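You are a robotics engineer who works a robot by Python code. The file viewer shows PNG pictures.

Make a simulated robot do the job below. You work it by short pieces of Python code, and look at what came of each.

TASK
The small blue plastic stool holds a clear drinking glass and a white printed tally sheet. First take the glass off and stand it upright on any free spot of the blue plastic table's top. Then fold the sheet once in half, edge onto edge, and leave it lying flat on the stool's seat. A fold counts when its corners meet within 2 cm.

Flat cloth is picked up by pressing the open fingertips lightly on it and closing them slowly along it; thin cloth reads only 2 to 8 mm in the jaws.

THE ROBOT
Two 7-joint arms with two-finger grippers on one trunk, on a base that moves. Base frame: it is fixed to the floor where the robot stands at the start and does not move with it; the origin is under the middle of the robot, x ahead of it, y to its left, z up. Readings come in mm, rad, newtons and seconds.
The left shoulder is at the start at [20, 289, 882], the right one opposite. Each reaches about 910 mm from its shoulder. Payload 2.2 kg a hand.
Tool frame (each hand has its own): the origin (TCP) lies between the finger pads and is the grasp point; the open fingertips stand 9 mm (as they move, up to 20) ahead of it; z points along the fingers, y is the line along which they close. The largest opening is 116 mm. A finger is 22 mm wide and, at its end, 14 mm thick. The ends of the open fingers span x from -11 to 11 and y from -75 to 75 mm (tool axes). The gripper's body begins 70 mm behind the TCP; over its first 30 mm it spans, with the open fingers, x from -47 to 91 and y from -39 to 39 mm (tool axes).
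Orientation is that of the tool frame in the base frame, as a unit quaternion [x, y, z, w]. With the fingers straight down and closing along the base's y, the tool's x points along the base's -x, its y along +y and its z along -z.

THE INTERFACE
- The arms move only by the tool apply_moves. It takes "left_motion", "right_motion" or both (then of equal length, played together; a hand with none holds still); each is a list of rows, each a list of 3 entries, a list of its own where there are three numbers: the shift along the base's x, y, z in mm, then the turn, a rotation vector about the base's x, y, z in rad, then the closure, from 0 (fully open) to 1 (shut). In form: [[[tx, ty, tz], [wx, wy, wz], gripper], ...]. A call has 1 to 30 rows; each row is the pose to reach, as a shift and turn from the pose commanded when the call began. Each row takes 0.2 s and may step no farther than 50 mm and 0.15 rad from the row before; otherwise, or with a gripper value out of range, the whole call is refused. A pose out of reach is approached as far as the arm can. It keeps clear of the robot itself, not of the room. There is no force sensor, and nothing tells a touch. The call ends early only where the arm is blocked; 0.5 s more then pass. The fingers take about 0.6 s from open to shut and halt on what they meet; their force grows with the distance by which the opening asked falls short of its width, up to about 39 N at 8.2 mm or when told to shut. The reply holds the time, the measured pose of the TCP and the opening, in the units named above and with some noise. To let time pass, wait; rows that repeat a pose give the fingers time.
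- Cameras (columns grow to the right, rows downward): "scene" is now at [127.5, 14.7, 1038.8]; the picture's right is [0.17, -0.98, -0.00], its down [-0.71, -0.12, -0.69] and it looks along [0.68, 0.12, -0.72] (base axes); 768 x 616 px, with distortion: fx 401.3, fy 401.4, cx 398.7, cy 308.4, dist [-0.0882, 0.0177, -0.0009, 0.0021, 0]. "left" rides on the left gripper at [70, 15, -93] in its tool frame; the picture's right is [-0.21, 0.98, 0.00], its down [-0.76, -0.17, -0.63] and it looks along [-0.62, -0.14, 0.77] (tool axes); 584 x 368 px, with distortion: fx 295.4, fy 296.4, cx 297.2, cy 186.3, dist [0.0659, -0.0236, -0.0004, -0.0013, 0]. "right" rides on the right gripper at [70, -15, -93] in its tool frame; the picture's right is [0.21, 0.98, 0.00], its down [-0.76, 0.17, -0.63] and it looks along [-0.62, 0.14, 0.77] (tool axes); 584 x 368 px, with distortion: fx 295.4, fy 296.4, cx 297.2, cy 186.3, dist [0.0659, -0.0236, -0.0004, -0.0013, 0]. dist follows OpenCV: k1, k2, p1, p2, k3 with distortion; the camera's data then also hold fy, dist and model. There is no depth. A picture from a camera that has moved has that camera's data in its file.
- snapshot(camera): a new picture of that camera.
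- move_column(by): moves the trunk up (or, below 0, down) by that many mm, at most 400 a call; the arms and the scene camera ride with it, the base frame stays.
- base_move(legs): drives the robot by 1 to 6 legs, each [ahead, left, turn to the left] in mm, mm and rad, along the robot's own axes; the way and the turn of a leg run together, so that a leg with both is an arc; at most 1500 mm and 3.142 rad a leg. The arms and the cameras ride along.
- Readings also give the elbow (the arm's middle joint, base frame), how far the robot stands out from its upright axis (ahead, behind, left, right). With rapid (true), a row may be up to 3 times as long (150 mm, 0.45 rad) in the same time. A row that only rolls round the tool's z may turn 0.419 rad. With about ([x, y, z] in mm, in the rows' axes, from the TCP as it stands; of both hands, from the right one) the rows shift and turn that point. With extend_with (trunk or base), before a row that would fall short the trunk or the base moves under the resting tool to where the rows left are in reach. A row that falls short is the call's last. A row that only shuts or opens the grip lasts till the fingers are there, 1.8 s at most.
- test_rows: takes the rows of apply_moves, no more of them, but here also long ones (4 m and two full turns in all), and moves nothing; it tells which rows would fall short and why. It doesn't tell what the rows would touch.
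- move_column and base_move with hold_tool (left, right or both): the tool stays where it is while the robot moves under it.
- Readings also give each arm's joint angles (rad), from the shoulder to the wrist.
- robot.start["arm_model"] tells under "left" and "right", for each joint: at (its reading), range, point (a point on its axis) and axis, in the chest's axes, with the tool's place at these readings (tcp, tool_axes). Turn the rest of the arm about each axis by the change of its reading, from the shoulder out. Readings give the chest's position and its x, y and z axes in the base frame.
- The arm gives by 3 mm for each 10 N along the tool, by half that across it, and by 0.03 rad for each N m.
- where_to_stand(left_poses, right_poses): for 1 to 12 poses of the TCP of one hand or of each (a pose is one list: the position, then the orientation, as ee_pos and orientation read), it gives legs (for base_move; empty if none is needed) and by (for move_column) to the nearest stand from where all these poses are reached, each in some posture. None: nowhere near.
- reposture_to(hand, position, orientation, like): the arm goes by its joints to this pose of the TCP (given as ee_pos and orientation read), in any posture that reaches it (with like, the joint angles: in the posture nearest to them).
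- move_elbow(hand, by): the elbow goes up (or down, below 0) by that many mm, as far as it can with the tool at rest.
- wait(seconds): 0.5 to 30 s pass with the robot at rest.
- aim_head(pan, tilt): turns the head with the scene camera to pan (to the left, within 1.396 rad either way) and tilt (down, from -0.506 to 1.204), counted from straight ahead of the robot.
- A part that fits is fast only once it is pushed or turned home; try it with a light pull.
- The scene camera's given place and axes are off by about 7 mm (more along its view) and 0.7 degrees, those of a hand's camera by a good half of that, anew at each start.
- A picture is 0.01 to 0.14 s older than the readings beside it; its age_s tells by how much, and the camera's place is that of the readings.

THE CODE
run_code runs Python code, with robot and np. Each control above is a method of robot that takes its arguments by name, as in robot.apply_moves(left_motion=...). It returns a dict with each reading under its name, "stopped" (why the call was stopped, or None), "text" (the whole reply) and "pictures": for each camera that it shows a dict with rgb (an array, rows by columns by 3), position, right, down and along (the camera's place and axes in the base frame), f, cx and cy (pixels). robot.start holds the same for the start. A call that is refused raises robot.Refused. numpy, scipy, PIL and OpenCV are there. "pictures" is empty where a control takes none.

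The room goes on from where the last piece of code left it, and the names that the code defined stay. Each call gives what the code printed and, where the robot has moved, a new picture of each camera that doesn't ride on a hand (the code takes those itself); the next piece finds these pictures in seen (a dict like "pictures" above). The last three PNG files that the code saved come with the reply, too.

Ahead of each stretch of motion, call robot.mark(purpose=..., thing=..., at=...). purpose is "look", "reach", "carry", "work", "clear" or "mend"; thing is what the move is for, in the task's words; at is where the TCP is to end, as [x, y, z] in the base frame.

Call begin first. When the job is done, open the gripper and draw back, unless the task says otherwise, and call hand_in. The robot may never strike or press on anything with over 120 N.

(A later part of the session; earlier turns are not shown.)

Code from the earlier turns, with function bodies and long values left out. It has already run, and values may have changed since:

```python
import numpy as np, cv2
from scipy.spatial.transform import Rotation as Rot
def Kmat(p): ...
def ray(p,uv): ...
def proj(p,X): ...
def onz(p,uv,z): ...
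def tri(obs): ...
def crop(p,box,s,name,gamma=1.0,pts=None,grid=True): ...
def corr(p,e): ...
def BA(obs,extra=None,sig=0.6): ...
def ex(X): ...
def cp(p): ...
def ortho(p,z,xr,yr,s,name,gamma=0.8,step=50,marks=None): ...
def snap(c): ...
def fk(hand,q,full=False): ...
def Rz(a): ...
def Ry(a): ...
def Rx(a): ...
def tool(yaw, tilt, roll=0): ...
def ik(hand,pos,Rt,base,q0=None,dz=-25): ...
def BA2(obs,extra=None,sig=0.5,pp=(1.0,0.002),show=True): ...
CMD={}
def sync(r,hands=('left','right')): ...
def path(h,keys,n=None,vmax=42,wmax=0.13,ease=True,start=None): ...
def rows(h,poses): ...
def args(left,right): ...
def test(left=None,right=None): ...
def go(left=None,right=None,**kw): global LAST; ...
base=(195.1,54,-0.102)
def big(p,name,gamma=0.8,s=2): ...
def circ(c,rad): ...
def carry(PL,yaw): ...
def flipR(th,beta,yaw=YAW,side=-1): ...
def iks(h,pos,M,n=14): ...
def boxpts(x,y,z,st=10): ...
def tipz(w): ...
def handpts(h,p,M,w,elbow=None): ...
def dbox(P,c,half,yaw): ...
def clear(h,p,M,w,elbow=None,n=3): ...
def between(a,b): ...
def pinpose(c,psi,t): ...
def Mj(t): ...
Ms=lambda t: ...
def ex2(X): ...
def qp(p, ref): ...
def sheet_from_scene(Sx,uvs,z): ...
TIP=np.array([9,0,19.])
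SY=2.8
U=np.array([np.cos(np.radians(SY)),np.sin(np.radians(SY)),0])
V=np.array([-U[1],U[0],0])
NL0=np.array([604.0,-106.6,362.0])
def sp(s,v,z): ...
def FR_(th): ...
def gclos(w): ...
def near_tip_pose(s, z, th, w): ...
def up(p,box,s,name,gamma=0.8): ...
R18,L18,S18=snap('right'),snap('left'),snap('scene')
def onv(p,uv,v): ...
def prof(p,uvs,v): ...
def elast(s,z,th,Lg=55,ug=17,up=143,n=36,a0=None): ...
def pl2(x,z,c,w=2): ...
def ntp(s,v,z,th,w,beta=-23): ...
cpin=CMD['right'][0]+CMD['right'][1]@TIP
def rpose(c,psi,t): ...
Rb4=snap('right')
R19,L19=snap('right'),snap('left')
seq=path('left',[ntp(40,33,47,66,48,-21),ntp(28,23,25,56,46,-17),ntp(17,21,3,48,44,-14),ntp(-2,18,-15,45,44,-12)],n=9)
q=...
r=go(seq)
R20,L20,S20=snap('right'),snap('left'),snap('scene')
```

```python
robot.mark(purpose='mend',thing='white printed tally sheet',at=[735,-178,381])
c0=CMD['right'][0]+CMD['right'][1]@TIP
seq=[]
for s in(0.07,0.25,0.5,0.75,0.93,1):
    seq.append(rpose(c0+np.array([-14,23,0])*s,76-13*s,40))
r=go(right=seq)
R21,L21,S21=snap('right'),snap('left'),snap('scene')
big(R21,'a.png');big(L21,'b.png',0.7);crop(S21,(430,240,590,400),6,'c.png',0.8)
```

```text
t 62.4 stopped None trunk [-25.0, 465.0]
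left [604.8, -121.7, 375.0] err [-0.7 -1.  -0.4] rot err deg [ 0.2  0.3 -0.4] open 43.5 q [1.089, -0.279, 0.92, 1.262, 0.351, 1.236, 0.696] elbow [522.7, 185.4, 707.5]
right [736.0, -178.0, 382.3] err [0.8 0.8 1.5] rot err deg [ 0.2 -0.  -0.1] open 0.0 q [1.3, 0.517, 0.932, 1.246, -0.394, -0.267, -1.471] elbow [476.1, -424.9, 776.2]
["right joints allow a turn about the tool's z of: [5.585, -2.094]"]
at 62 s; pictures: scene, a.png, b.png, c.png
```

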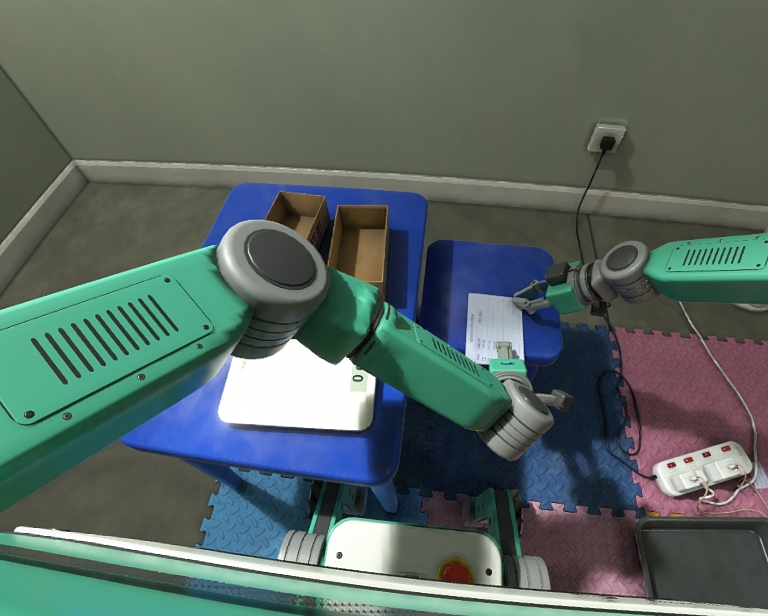

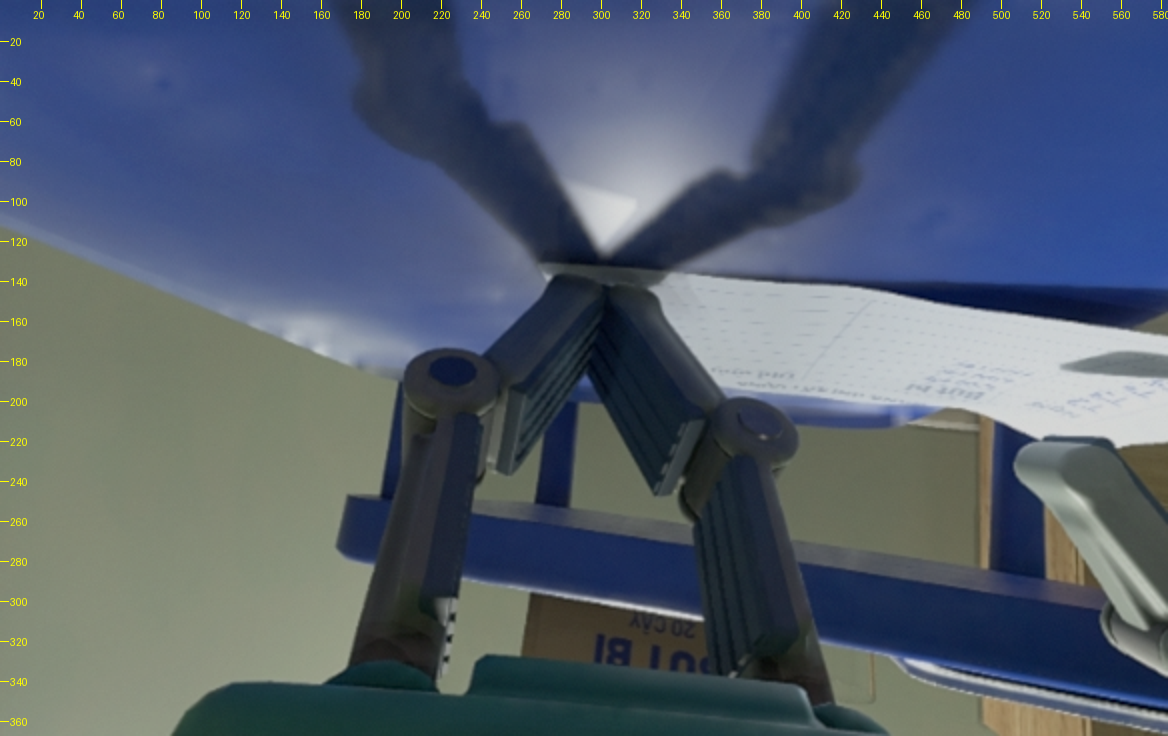

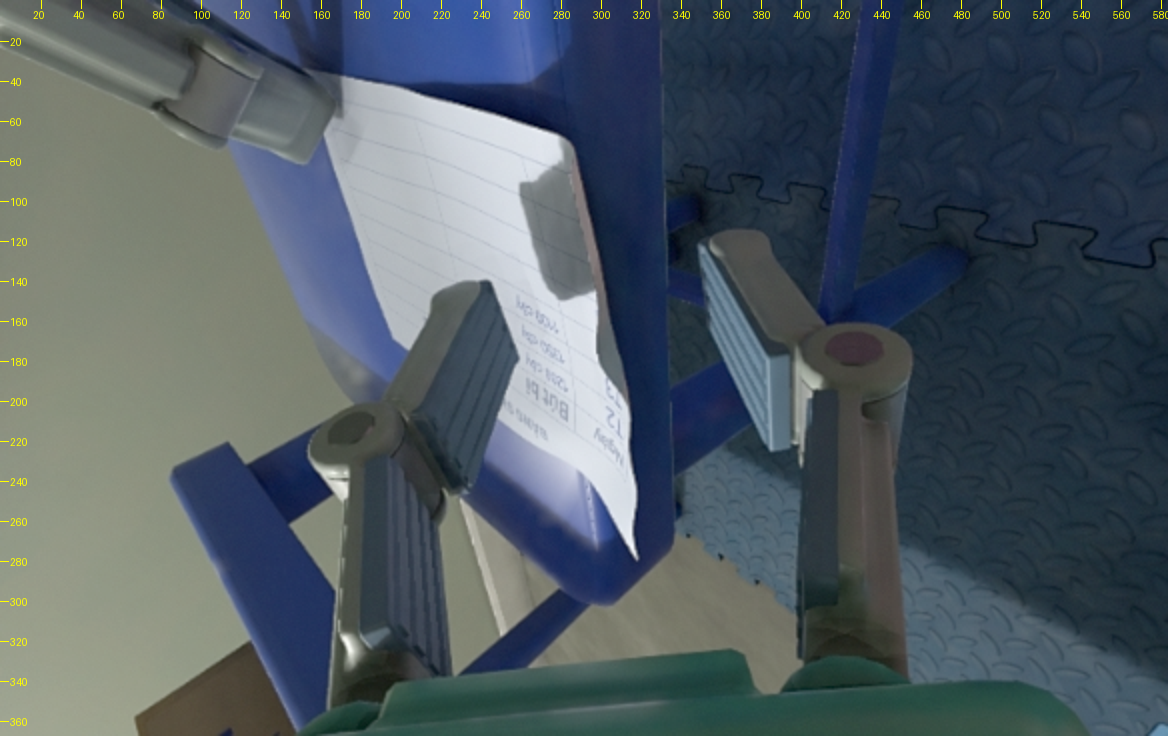

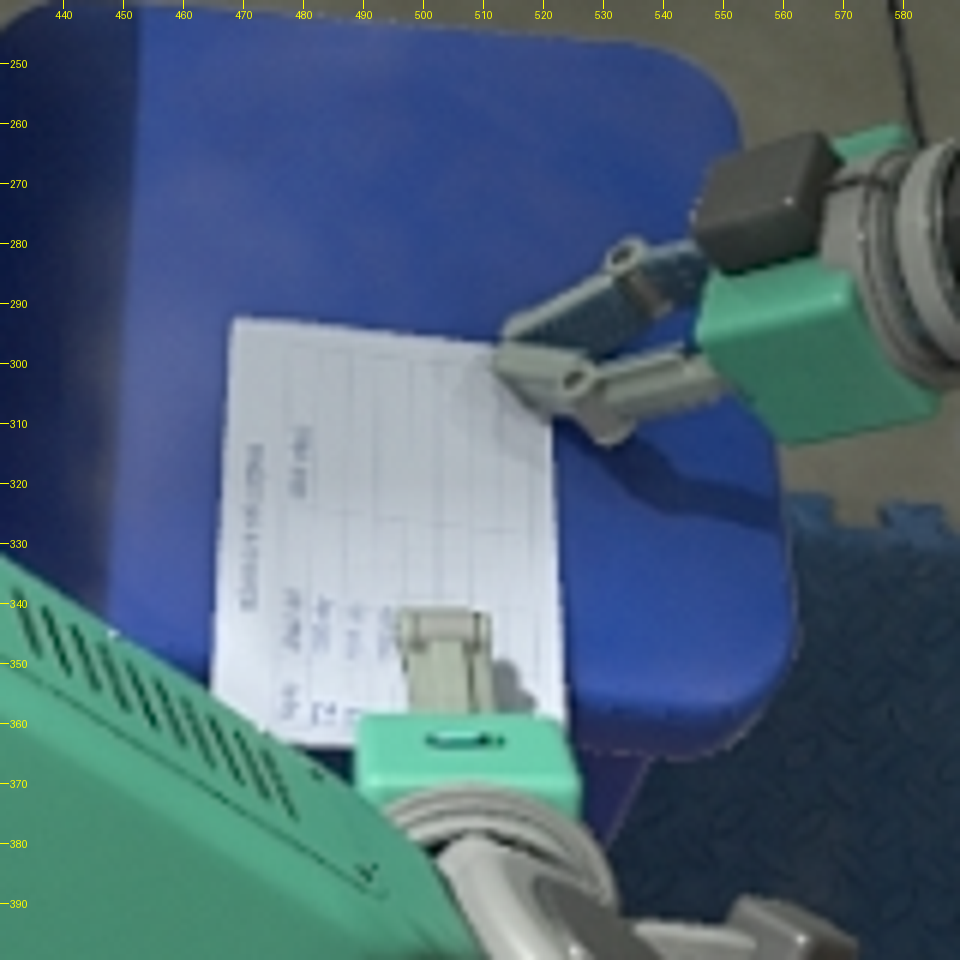

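```python
s21=cp(S21)
FL=onz(s21,(468.3,292.5),362);a_=onz(s21,(464.8,350),362);b_=onz(s21,(521.5,312),362);c_=onz(s21,(523.6,350),365);FRp=onz(cp(R21),(268.5,131),362)
print(FL,a_,b_,c_,FRp,onz(s21,(510,296.7),362))
print('yaw',np.degrees(np.arctan2(*(FL-a_)[[1,0]])),np.degrees(np.arctan2(*(FL-FRp)[[1,0]]))-90,np.linalg.norm(FL-FRp))
SY=float(np.degrees(np.arctan2(*(FL-a_)[[1,0]])));U=np.array([np.cos(np.radians(SY)),np.sin(np.radians(SY)),0]);V=np.array([-U[1],U[0],0])
NL0=FL-157.5*U;NL0[2]=362;print('NL0',NL0,'mid',sp(0,52,0))
def sv(P): P=np.array(P,float)-NL0;return np.array([P@U,-P@V,P[2]])
print('FR',sv(FRp),'pin',sv(CMD['right'][0]+CMD['right'][1]@TIP))
Ml=Rot.from_quat(r['left_orientation']).as_matrix();print('near tip',sv(r['left_ee_pos']+Ml@np.array([0,22,18.5])))
for y in(-90,-105,-120): print('seat edge',sv([634.8+(y+90.6)*0.1,y,358]))
prof(cp(R21),[(340,136),(400,142),(430,143.5),(470,150),(520,157),(583,165)],104)
q=np.array(r['left_joint angles']);pp=[]
for s,z,th,b in((22,-9,45,-3),(24,15,47,-3),(32,38,55,-3),(50,58,68,-3),(75,68,80,-4),(105,60,80,-5),(125,42,76,-6),(132,20,73,-7),(133,2,72,-7)):
    p,M,gg=ntp(s,53,z,th,40,b);pp.append((p,M,gg));q,e,el=ik('left',p,M,base,q)
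    print('  ',(s,z),p,round(e,1),q.round(2).tolist(),clear('left',p,M,40,el,2),between((p,M,40),CMD['right'][:2]+(0,))[:2])
test(pp)
```

```text
[767.1 -81.5 362. ] [640.3 -63.3 362. ] [ 720.4 -179.9  362. ] [ 637.4 -169.4  365. ] [ 750.6 -183.6  362. ] [ 756.3 -163.   362. ]
yaw -8.178951725995953 -9.152646359852014 103.41666045869465
NL0 [611.2 -59.1 362. ] mid [ 603.8 -110.6  362. ]
FR [155.7 103.4   0. ] pin [141.5  95.8  -1.5]
near tip [  0.4  67.1 -15.4]
seat edge [27.8 27.2 -4. ]
seat edge [28.5 42.3 -4. ]
seat edge [29.1 57.3 -4. ]
   (340, 136) [125.4   0.4] len 0 
   (400, 142) [102.1   1.4] len 23 ang 2
   (430, 143.5) [91.3  1.3] len 34 ang 359
   (470, 150) [77.6  2.9] len 48 ang 7
   (520, 157) [61.7  4.4] len 64 ang 5
   (583, 165) [43.1  5.9] len 83 ang 4
   (22, -9) [ 626.6 -113.9  380.2] 0.0 [1.2, -0.26, 0.94, 1.34, 0.46, 1.25, 0.54] [(9, 'fing', 'seat'), (74, 'wrist', 'table')] [(65, 'fing', 'fing'), (77, 'fing', 'body')]
   (24, 15) [ 629.6 -114.3  404.2] 0.0 [1.25, -0.24, 0.99, 1.4, 0.52, 1.26, 0.51] [(13, 'fing', 'seat'), (78, 'body', 'table')] [(62, 'fing', 'fing'), (66, 'fing', 'body')]
   (32, 38) [ 641.2 -116.   426.6] 0.0 [1.31, -0.2, 1.08, 1.4, 0.7, 1.2, 0.36] [(28, 'fing', 'seat'), (83, 'body', 'table')] [(49, 'fing', 'body'), (57, 'fing', 'fing')]
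   (50, 58) [ 664.8 -119.4  444.6] 0.0 [1.32, -0.17, 1.22, 1.27, 1.0, 1.15, 0.05] [(49, 'fing', 'seat'), (90, 'body', 'table')] [(35, 'fing', 'body'), (43, 'cam', 'wrist')]
   (75, 68) [ 694.4 -123.3  451.6] 0.0 [1.28, -0.2, 1.36, 1.01, 1.25, 1.17, -0.31] [(61, 'fing', 'seat'), (98, 'body', 'table')] [(14, 'cam', 'body'), (21, 'cam', 'wrist')]
   (105, 60) [ 724.1 -127.3  443.6] 0.0 [1.25, -0.25, 1.39, 0.83, 1.29, 1.13, -0.45] [(53, 'fing', 'seat'), (93, 'body', 'table')] [(4, 'cam', 'body'), (16, 'cam', 'wrist')]
   (125, 42) [ 742.5 -129.6  426.7] 0.0 [1.22, -0.27, 1.36, 0.75, 1.24, 1.05, -0.47] [(34, 'fing', 'seat'), (86, 'body', 'table')] [(4, 'cam', 'body'), (13, 'cam', 'wrist')]
   (132, 20) [ 748.2 -130.1  405.4] 0.0 [1.19, -0.28, 1.33, 0.72, 1.19, 0.97, -0.46] [(11, 'fing', 'seat'), (81, 'body', 'table')] [(3, 'cam', 'body'), (10, 'body', 'body')]
   (133, 2) [ 748.8 -130.2  387.6] 0.0 [1.15, -0.3, 1.32, 0.66, 1.17, 0.92, -0.47] [(-7, 'fing', 'seat'), (71, 'body', 'seat')] [(3, 'cam', 'body'), (10, 'body', 'body')]
left hand would fall short: row 9 (row 9: the arm would meet the robot's body; short by 8.0 mm and 0.0 rad; no clear posture reaches the last pose from here; it does with the base 100.0 mm ahead and 0.0 to the left; it does with the tool turned by [-0.419, -0.314, -0.07] rad about the base axes; with extend_with the robot looks for a place from which the rows are in reach)
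at 62 s; pictures: scene
```

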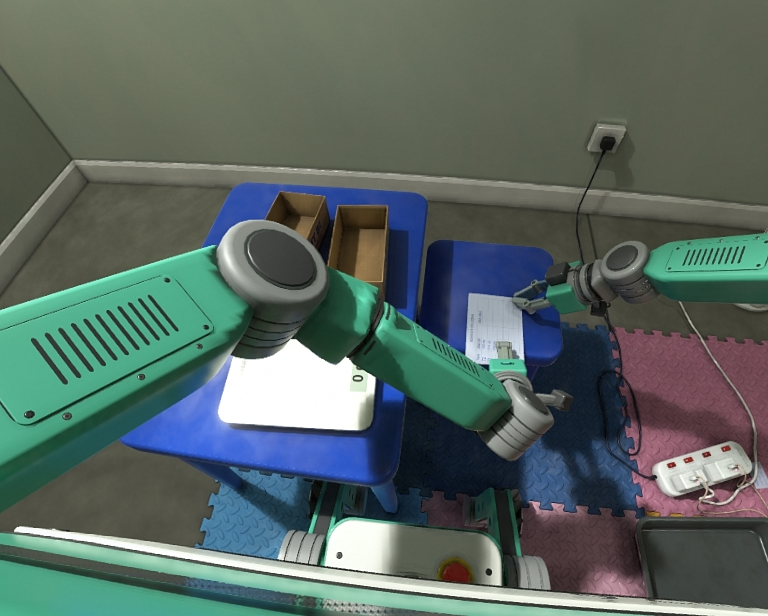

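```python
cpin=CMD['right'][0]+CMD['right'][1]@TIP
for t in(50,55):
  rp=rpose(cpin,63,t);qq,e,el=ik('right',rp[0],rp[1],base,r['right_joint angles'])
  print('tilt',t,round(e,1),qq.round(2).tolist(),clear('right',rp[0],rp[1],0,el,4))
  for b in(-7,-13):
    pp=[ntp(s,53,z,th,40,bb) for s,z,th,bb in((22,-9,45,-3),(50,58,68,-5),(75,68,80,b),(105,60,80,b),(125,42,76,b),(132,20,73,b),(133,2,72,b))]
    print('  beta',b,[between((p,M,40),rp[:2]+(0,))[0] for p,M,_ in pp[2:]],end=' ');test(pp,[rp])
```

```text
tilt 50 0.0 [1.18, 0.65, 1.18, 1.29, -0.36, -0.33, -1.66] [(-7, 'fing', 'seat'), (18, 'cam', 'seat'), (24, 'body', 'seat'), (75, 'wrist', 'seat')]
  beta -7 [(39, 'cam', 'body'), (29, 'cam', 'body'), (14, 'cam', 'body'), (2, 'cam', 'body'), (2, 'cam', 'body')] left hand would fall short: row 7 (row 7: the arm would meet the robot's body; short by 8.0 mm and 0.0 rad; no clear posture reaches the last pose from here; it does with the base 100.0 mm ahead and 0.0 to the left; it does with the tool turned by [-0.419, -0.314, -0.07] rad about the base axes; with extend_with the robot looks for a place from which the rows are in reach)
  beta -13 [(52, 'cam', 'body'), (43, 'cam', 'body'), (27, 'cam', 'body'), (8, 'cam', 'body'), (2, 'cam', 'body')] every row is in reach
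tilt 55 0.0 [1.07, 0.67, 1.31, 1.26, -0.31, -0.39, -1.8] [(-7, 'fing', 'seat'), (14, 'cam', 'seat'), (15, 'body', 'seat'), (68, 'wrist', 'seat')]
  beta -7 [(51, 'cam', 'body'), (41, 'cam', 'body'), (24, 'cam', 'body'), (6, 'cam', 'body'), (2, 'cam', 'body')] left hand would fall short: row 7 (row 7: the arm would meet the robot's body; short by 8.0 mm and 0.0 rad; no clear posture reaches the last pose from here; it does with the base 100.0 mm ahead and 0.0 to the left; it does with the tool turned by [-0.419, -0.314, -0.07] rad about the base axes; with extend_with the robot looks for a place from which the rows are in reach)
  beta -13 [(57, 'fing', 'fing'), (48, 'fing', 'fing'), (34, 'fing', 'fing'), (17, 'fing', 'fing'), (7, 'cam', 'body')] every row is in reach
at 62 s; pictures: scene
```

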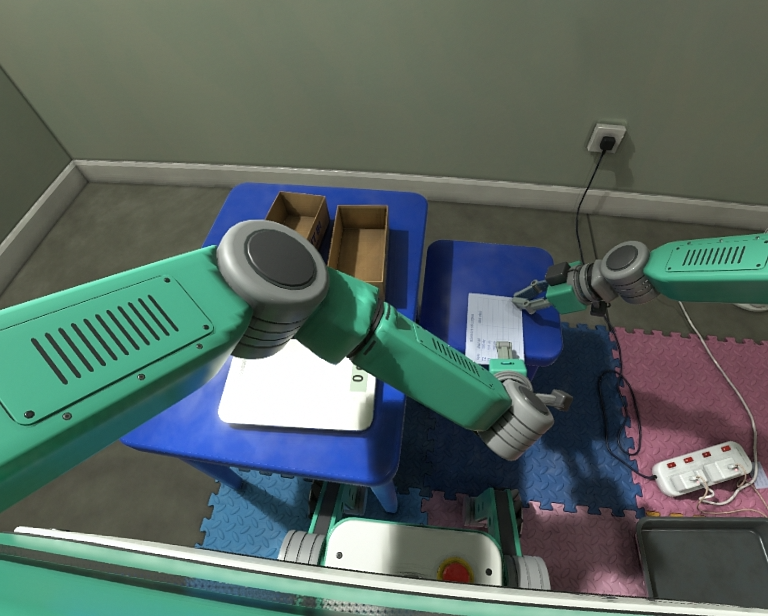

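```python
TIP=np.array([9.5,0,19.5]);cpin=CMD['right'][0]+CMD['right'][1]@TIP
rp=rpose(cpin,63,52)
for b in(-20,-24):
    print(b,[between(ntp(s,53,z,th,42,b)[:2]+(42,),rp[:2]+(0,))[0] for s,z,th in((105,60,80),(122,42,78),(129,20,76),(130,4,76))])
robot.mark(purpose='work',thing='white printed tally sheet',at=ntp(130,53,4,76,42,-22)[0].round().tolist())
k=[ntp(23,53,-9,45,42,-4),ntp(25,53,8,45,42,-4),ntp(33,53,28,48,42,-4),ntp(46,53,49,58,42,-4)]
pl=path('left',k[:1],n=4);pl+=path('left',k[1:],start=k[0],n=7)
pr=[rpose(cpin,63,40+12*s) for s in(.15,.45,.75,1)]
test(pl,pr)
r=go(pl,pr)
R22,L22,S22=snap('right'),snap('left'),snap('scene')
big(R22,'a.png');big(L22,'b.png',0.7);crop(S22,(430,240,590,400),6,'c.png',0.8)
```

```text
-20 [(48, 'fing', 'fing'), (35, 'fing', 'fing'), (19, 'fing', 'fing'), (17, 'cam', 'body')]
-24 [(48, 'fing', 'fing'), (36, 'fing', 'fing'), (19, 'fing', 'fing'), (17, 'fing', 'fing')]
every row is in reach
t 65.3 stopped None trunk [-25.0, 465.0]
left [656.8, -119.8, 437.1] err [-0.5 -1.8 -0.7] rot err deg [ 0.3  0.2 -0.3] open 41.5 q [1.293, -0.201, 1.061, 1.306, 0.763, 1.089, 0.29] elbow [561.9, 205.4, 772.0]
right [733.0, -180.7, 381.0] err [-0.3  1.9  1.8] rot err deg [ 0.4  0.1 -0. ] open 0.0 q [1.044, 0.621, 1.306, 1.187, -0.351, -0.384, -1.772] elbow [428.1, -447.5, 718.1]
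["left joints allow a turn about the tool's z of: [1.745, -3.491]", "right joints allow a turn about the tool's z of: [5.76, -1.571]"]
at 66 s; pictures: scene, a.png, b.png, c.png
```

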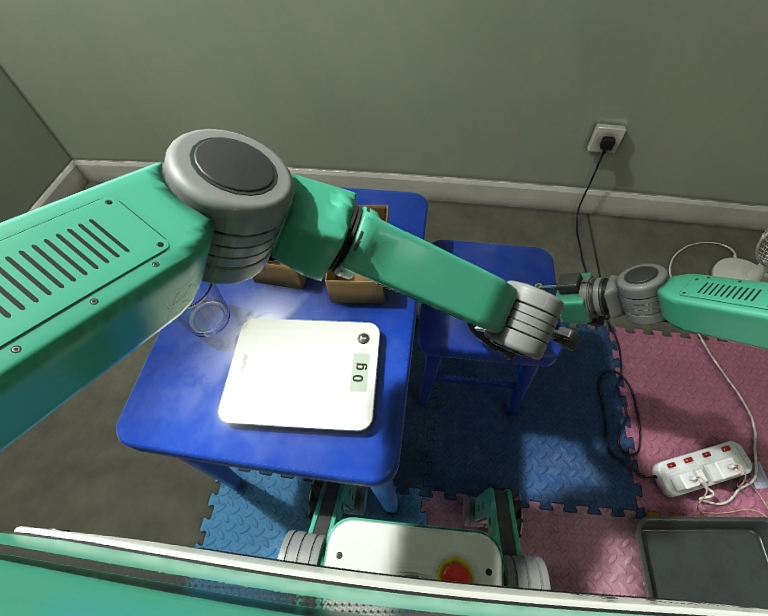

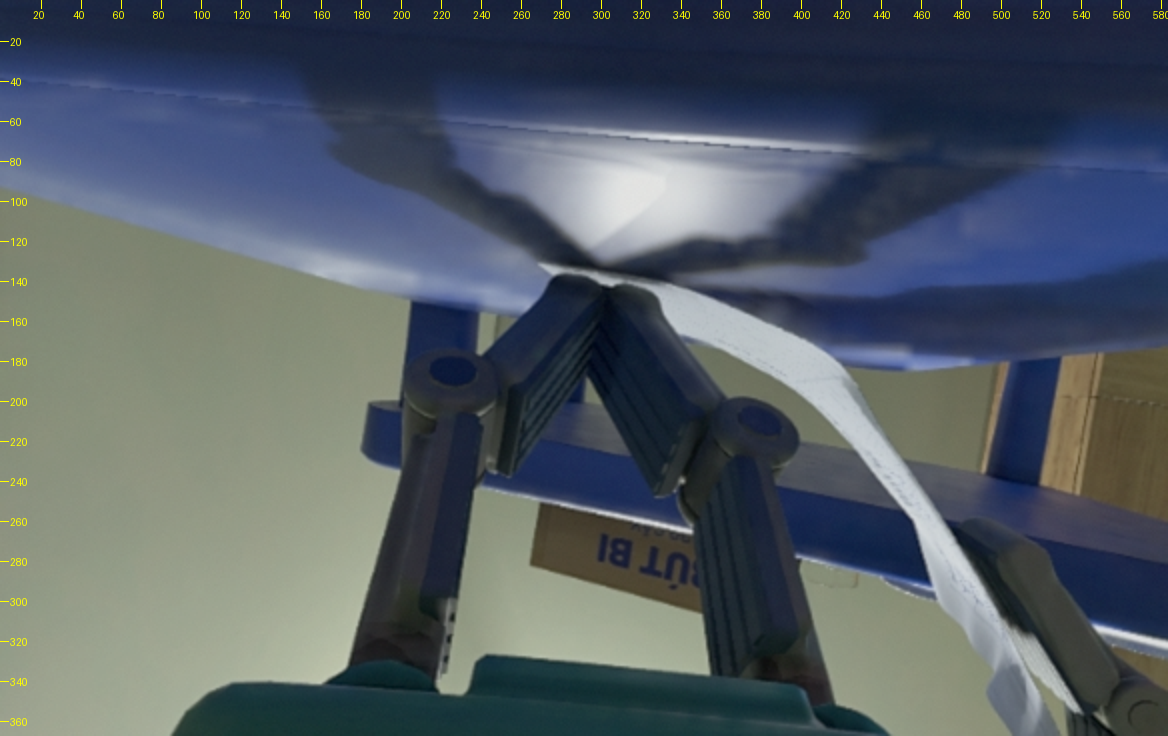

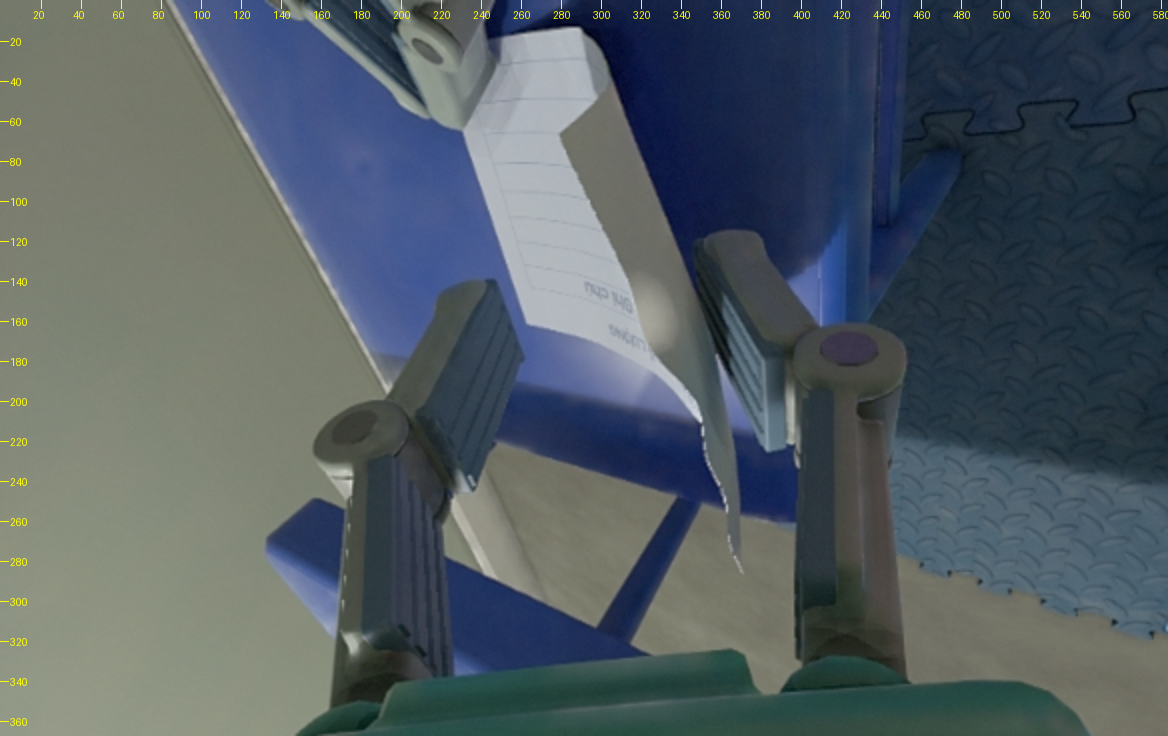

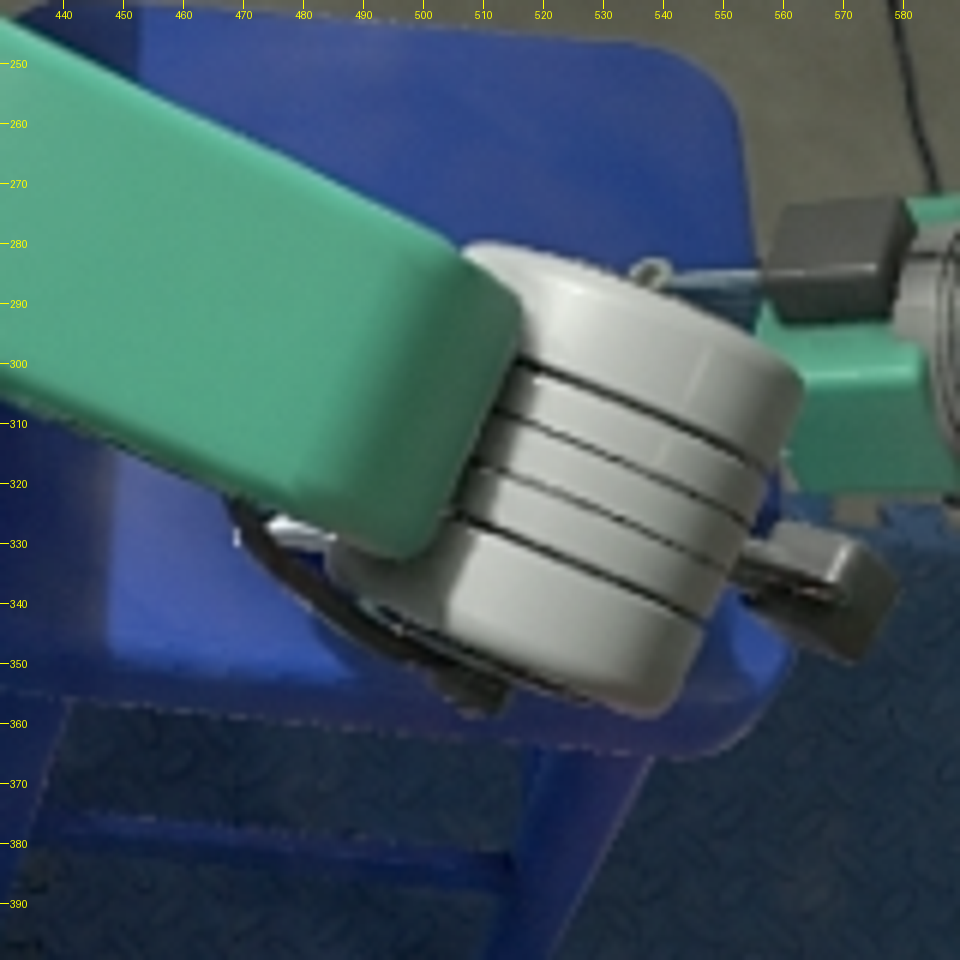

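```python
prof(cp(R22),[(268.5,131),(300,135),(335,141),(370,154),(400,168),(415,176),(424,187),(440,210),(470,256),(500,302),(520,340)],104)
k=[ntp(62,53,61,70,42,-5),ntp(80,53,65,78,42,-8),ntp(96,53,62,80,42,-12)]
pl=path('left',k,n=7)
print([between(a[:2]+(42,),CMD['right'][:2]+(0,))[0] for a in k])
r=go(pl)
R23,L23=snap('right'),snap('left')
big(R23,'a.png');big(L23,'b.png',0.7)
```

```text
(268.5, 131) [154.4  -0.3] len 0 
   (300, 135) [140.8  -0.4] len 14 ang 359
   (335, 141) [126.1   0.1] len 28 ang 2
   (370, 154) [111.7   3.3] len 43 ang 13
   (400, 168) [99.8  7.1] len 56 ang 17
   (415, 176) [94.   9.3] len 62 ang 21
   (424, 187) [90.2 12.9] len 67 ang 44
   (440, 210) [83.4 20.4] len 77 ang 48
   (470, 256) [71.2 35. ] len 96 ang 50
   (500, 302) [59.6 48.8] len 114 ang 50
   (520, 340) [51.9 60.1] len 128 ang 56
[(43, 'cam', 'body'), (44, 'cam', 'body'), (48, 'cam', 'body')]
t 71.7 stopped None trunk [-25.0, 465.0]
left [716.3, -124.4, 443.8] err [-0.3 -0.5 -1.7] rot err deg [ 0.6  0.3 -0.5] open 41.5 q [1.239, -0.18, 1.3, 0.906, 1.356, 0.955, -0.447] elbow [561.6, 210.0, 759.4]
right [732.9, -181.2, 381.0] err [-0.4  1.4  1.8] rot err deg [ 0.4  0.1 -0. ] open 0.0 q [1.045, 0.623, 1.306, 1.189, -0.351, -0.384, -1.77] elbow [427.9, -448.1, 714.9]
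["left joints allow a turn about the tool's z of: [2.443, -3.491]"]
at 72 s; pictures: scene, a.png, b.png
```

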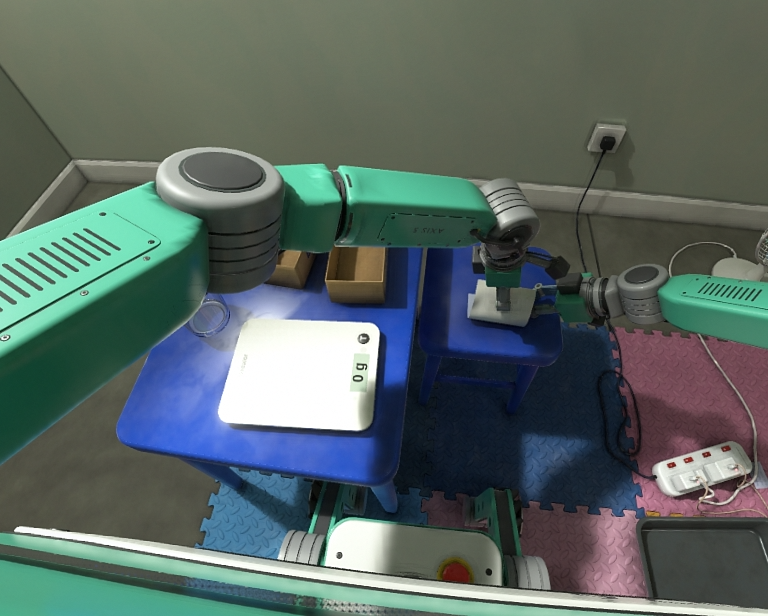

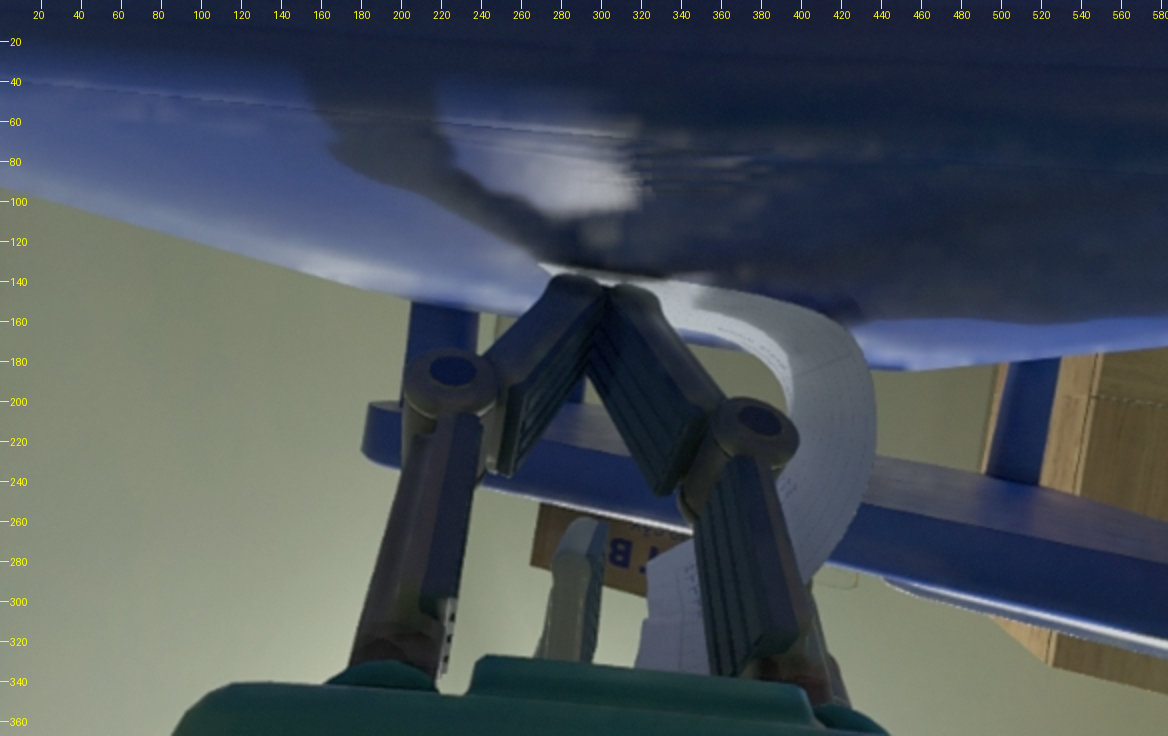

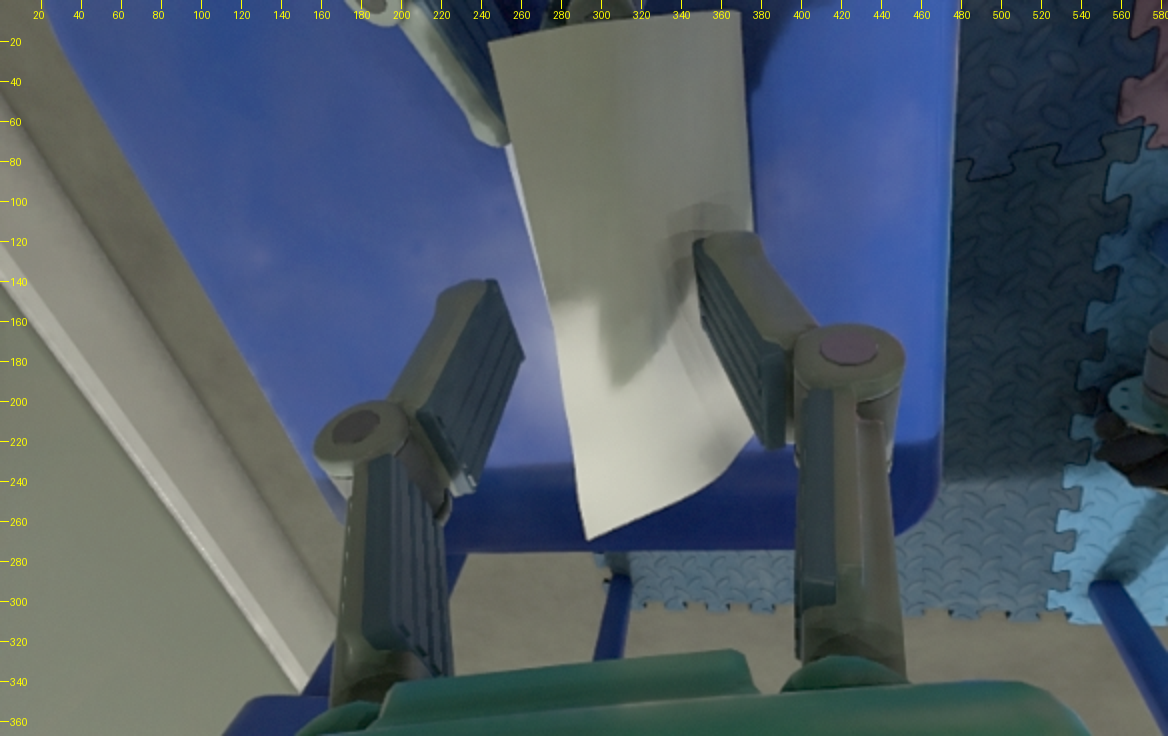

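```python
S23=snap('scene');L23b=snap('left');R23b=snap('right')
crop(S23,(455,255,565,345),10,'a.png',0.8);crop(R23b,(260,120,460,368),4,'b.png',0.7);big(L23b,'c.png',0.7)
```

```text
at 76 s; pictures: a.png, b.png, c.png
```

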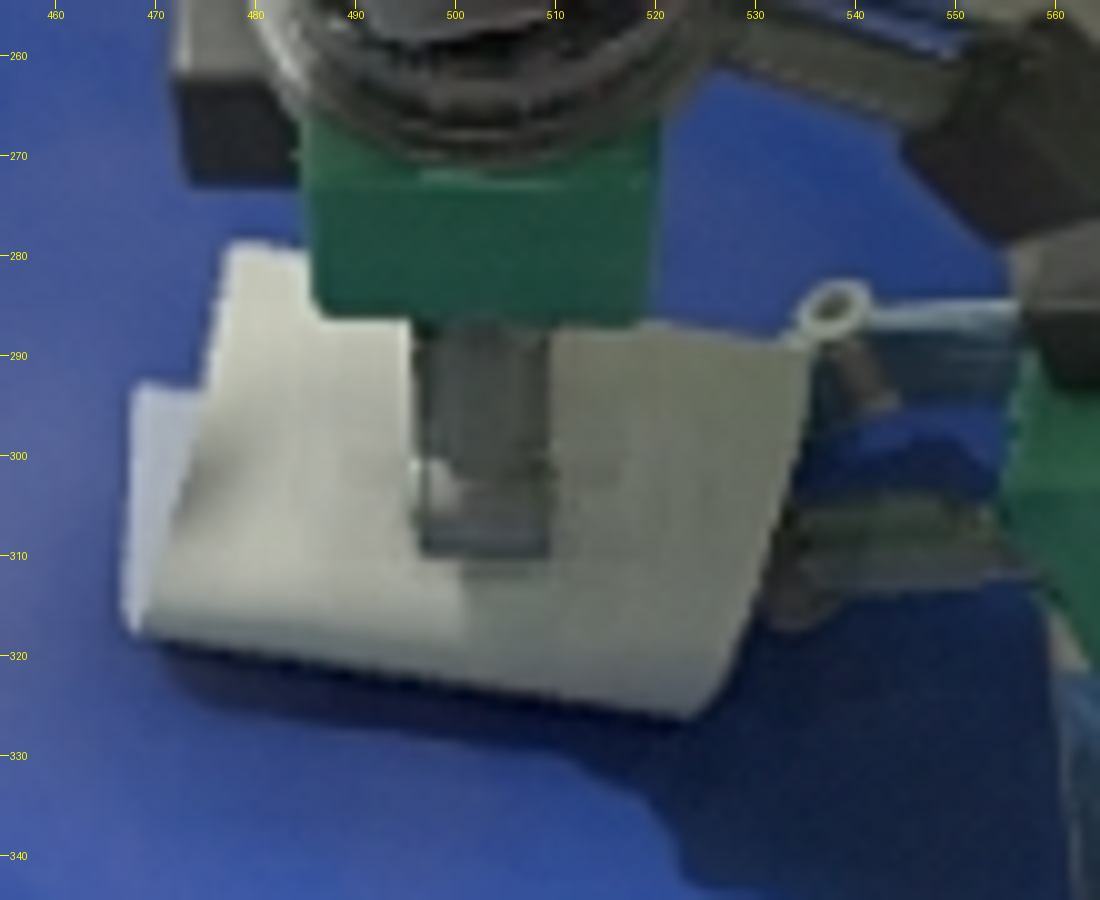

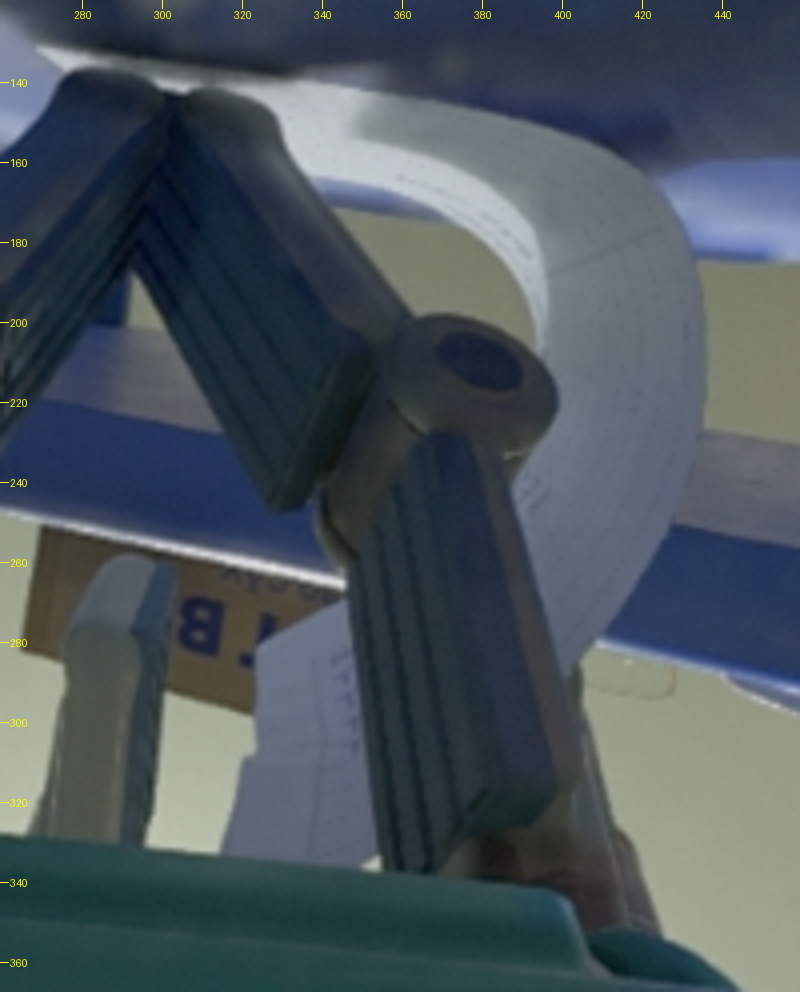

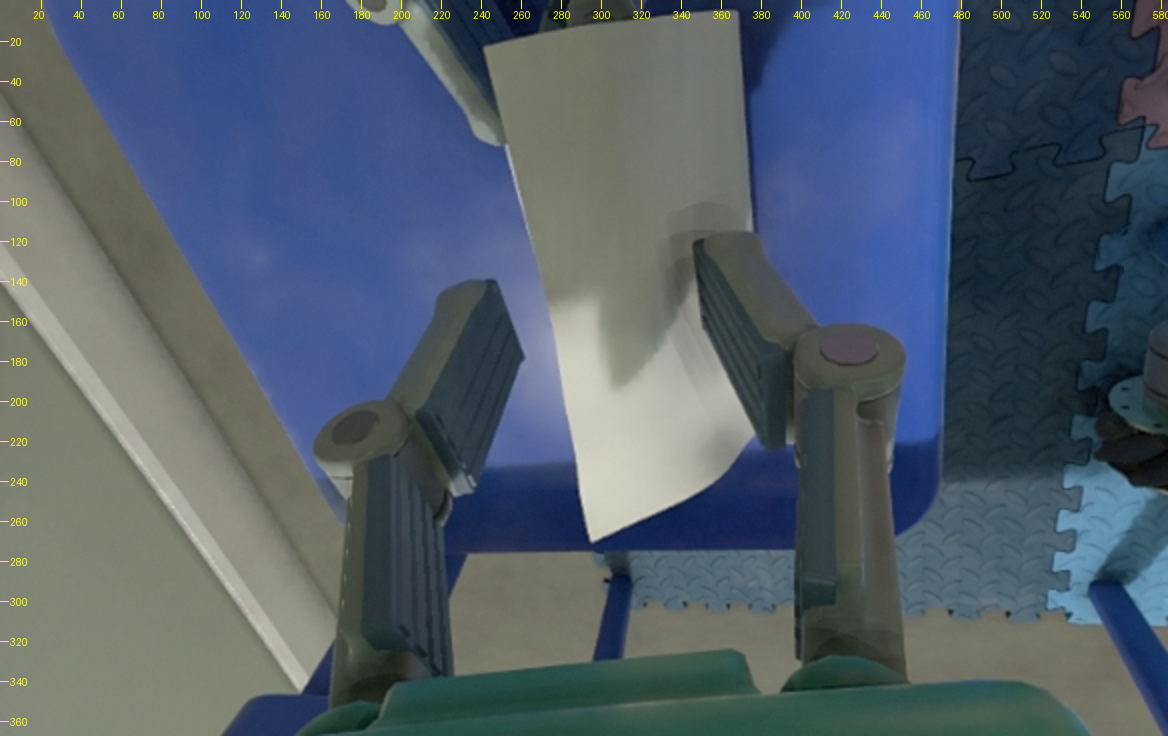

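```python
a_,e=tri([(cp(L23b),(294.5,270.5)),(cp(R23b),(323.5,281)),(cp(S23),(477.5,278.7))]);print('flap left corner',sv(a_),e)
b_,e=tri([(cp(L23b),(241,22.5)),(cp(S23),(535.8,289.7))]);print('flap right corner',sv(b_),e,np.linalg.norm(a_-b_))
print('FL',sv(onz(cp(S23),(467.8,292.5),362)))
Ml=Rot.from_quat(r['left_orientation']).as_matrix();tp=r['left_ee_pos']+Ml@np.array([0,21.5,18.5]);print('near tip',sv(tp),'to edge',np.linalg.norm(np.cross(tp-a_,(b_-a_)/np.linalg.norm(b_-a_))))
prof(cp(R23b),[(268.5,131),(335,139.3),(370,143.5),(400,151),(418,161),(429,175),(435,195),(436,218),(432,242),(420,266),(403,287),(375,315),(348,336)],104)
prof(cp(R23b),[(342,164),(360,167.5),(380,178),(392,194),(393,210),(346,269.5),(323.5,281)],0)
```

```text
flap left corner [126.2   4.7  87.3] [array([-2.4, -2.5]), array([1. , 1.6]), array([-0.8,  0.1])]
flap right corner [120.3 107.9  83.1] [array([ 0.9, -3.1]), array([-0.4, -0.3])] 103.45394002642601
FL [157.3  -1.1   0. ]
near tip [95.1 53.2 60.3] to edge 37.66173167859223
   (268.5, 131) [154.6  -0.2] len 0 
   (335, 139.3) [126.5  -0.4] len 28 ang 360
   (370, 143.5) [112.7  -0.6] len 42 ang 359
   (400, 151) [101.2   0.8] len 53 ang 7
   (418, 161) [94.2  3.7] len 61 ang 22
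   (429, 175) [89.6  8.3] len 68 ang 45
   (435, 195) [86.4 15.4] len 75 ang 66
   (436, 218) [84.7 23.8] len 84 ang 79
   (432, 242) [84.8 32.8] len 93 ang 90
   (420, 266) [87.5 42.4] len 103 ang 106
   (403, 287) [92.2 51.5] len 113 ang 117
   (375, 315) [100.5  64.2] len 128 ang 123
   (348, 336) [109.2  74.5] len 142 ang 130
   (342, 164) [127.8  -0.4] len 0 
   (360, 167.5) [114.4   0.2] len 13 ang 3
   (380, 178) [99.1  5.7] len 30 ang 20
   (392, 194) [89.1 15.7] len 44 ang 45
   (393, 210) [86.6 26.9] len 55 ang 78
   (346, 269.5) [112.4  75.9] len 111 ang 118
   (323.5, 281) [127.3  87.8] len 130 ang 141
at 76 s; pictures: none, as the robot has not moved
```

```python
k=[ntp(109,51.5,54,79,52,-15),ntp(118,50,41,78,52,-18),ntp(120,50,30,77,52,-20)]
print([between(a[:2]+(52,),CMD['right'][:2]+(0,))[0] for a in k])
pl=path('left',k,n=6)
r=go(pl)
R24,L24,S24=snap('right'),snap('left'),snap('scene')
crop(S24,(455,255,565,345),10,'a.png',0.8);crop(R24,(220,110,480,350),4,'b.png',0.7);big(L24,'c.png',0.7)
```

```text
[(45, 'fing', 'fing'), (38, 'fing', 'fing'), (30, 'fing', 'fing')]
t 81.9 stopped None trunk [-25.0, 465.0]
left [745.8, -122.5, 414.5] err [ 0.8 -0.  -0.3] rot err deg [ 0.   0.  -0.2] open 51.3 q [1.154, -0.15, 1.346, 0.798, 1.381, 0.763, -0.627] elbow [552.4, 221.7, 731.6]
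right [733.8, -181.5, 382.1] err [0.5 1.1 2.9] rot err deg [ 0.4  0.1 -0.1] open 0.0 q [1.045, 0.623, 1.304, 1.189, -0.351, -0.384, -1.77] elbow [427.9, -448.1, 714.9]
["left joints allow a turn about the tool's z of: [2.269, -3.665]"]
at 83 s; pictures: scene, a.png, b.png, c.png
```

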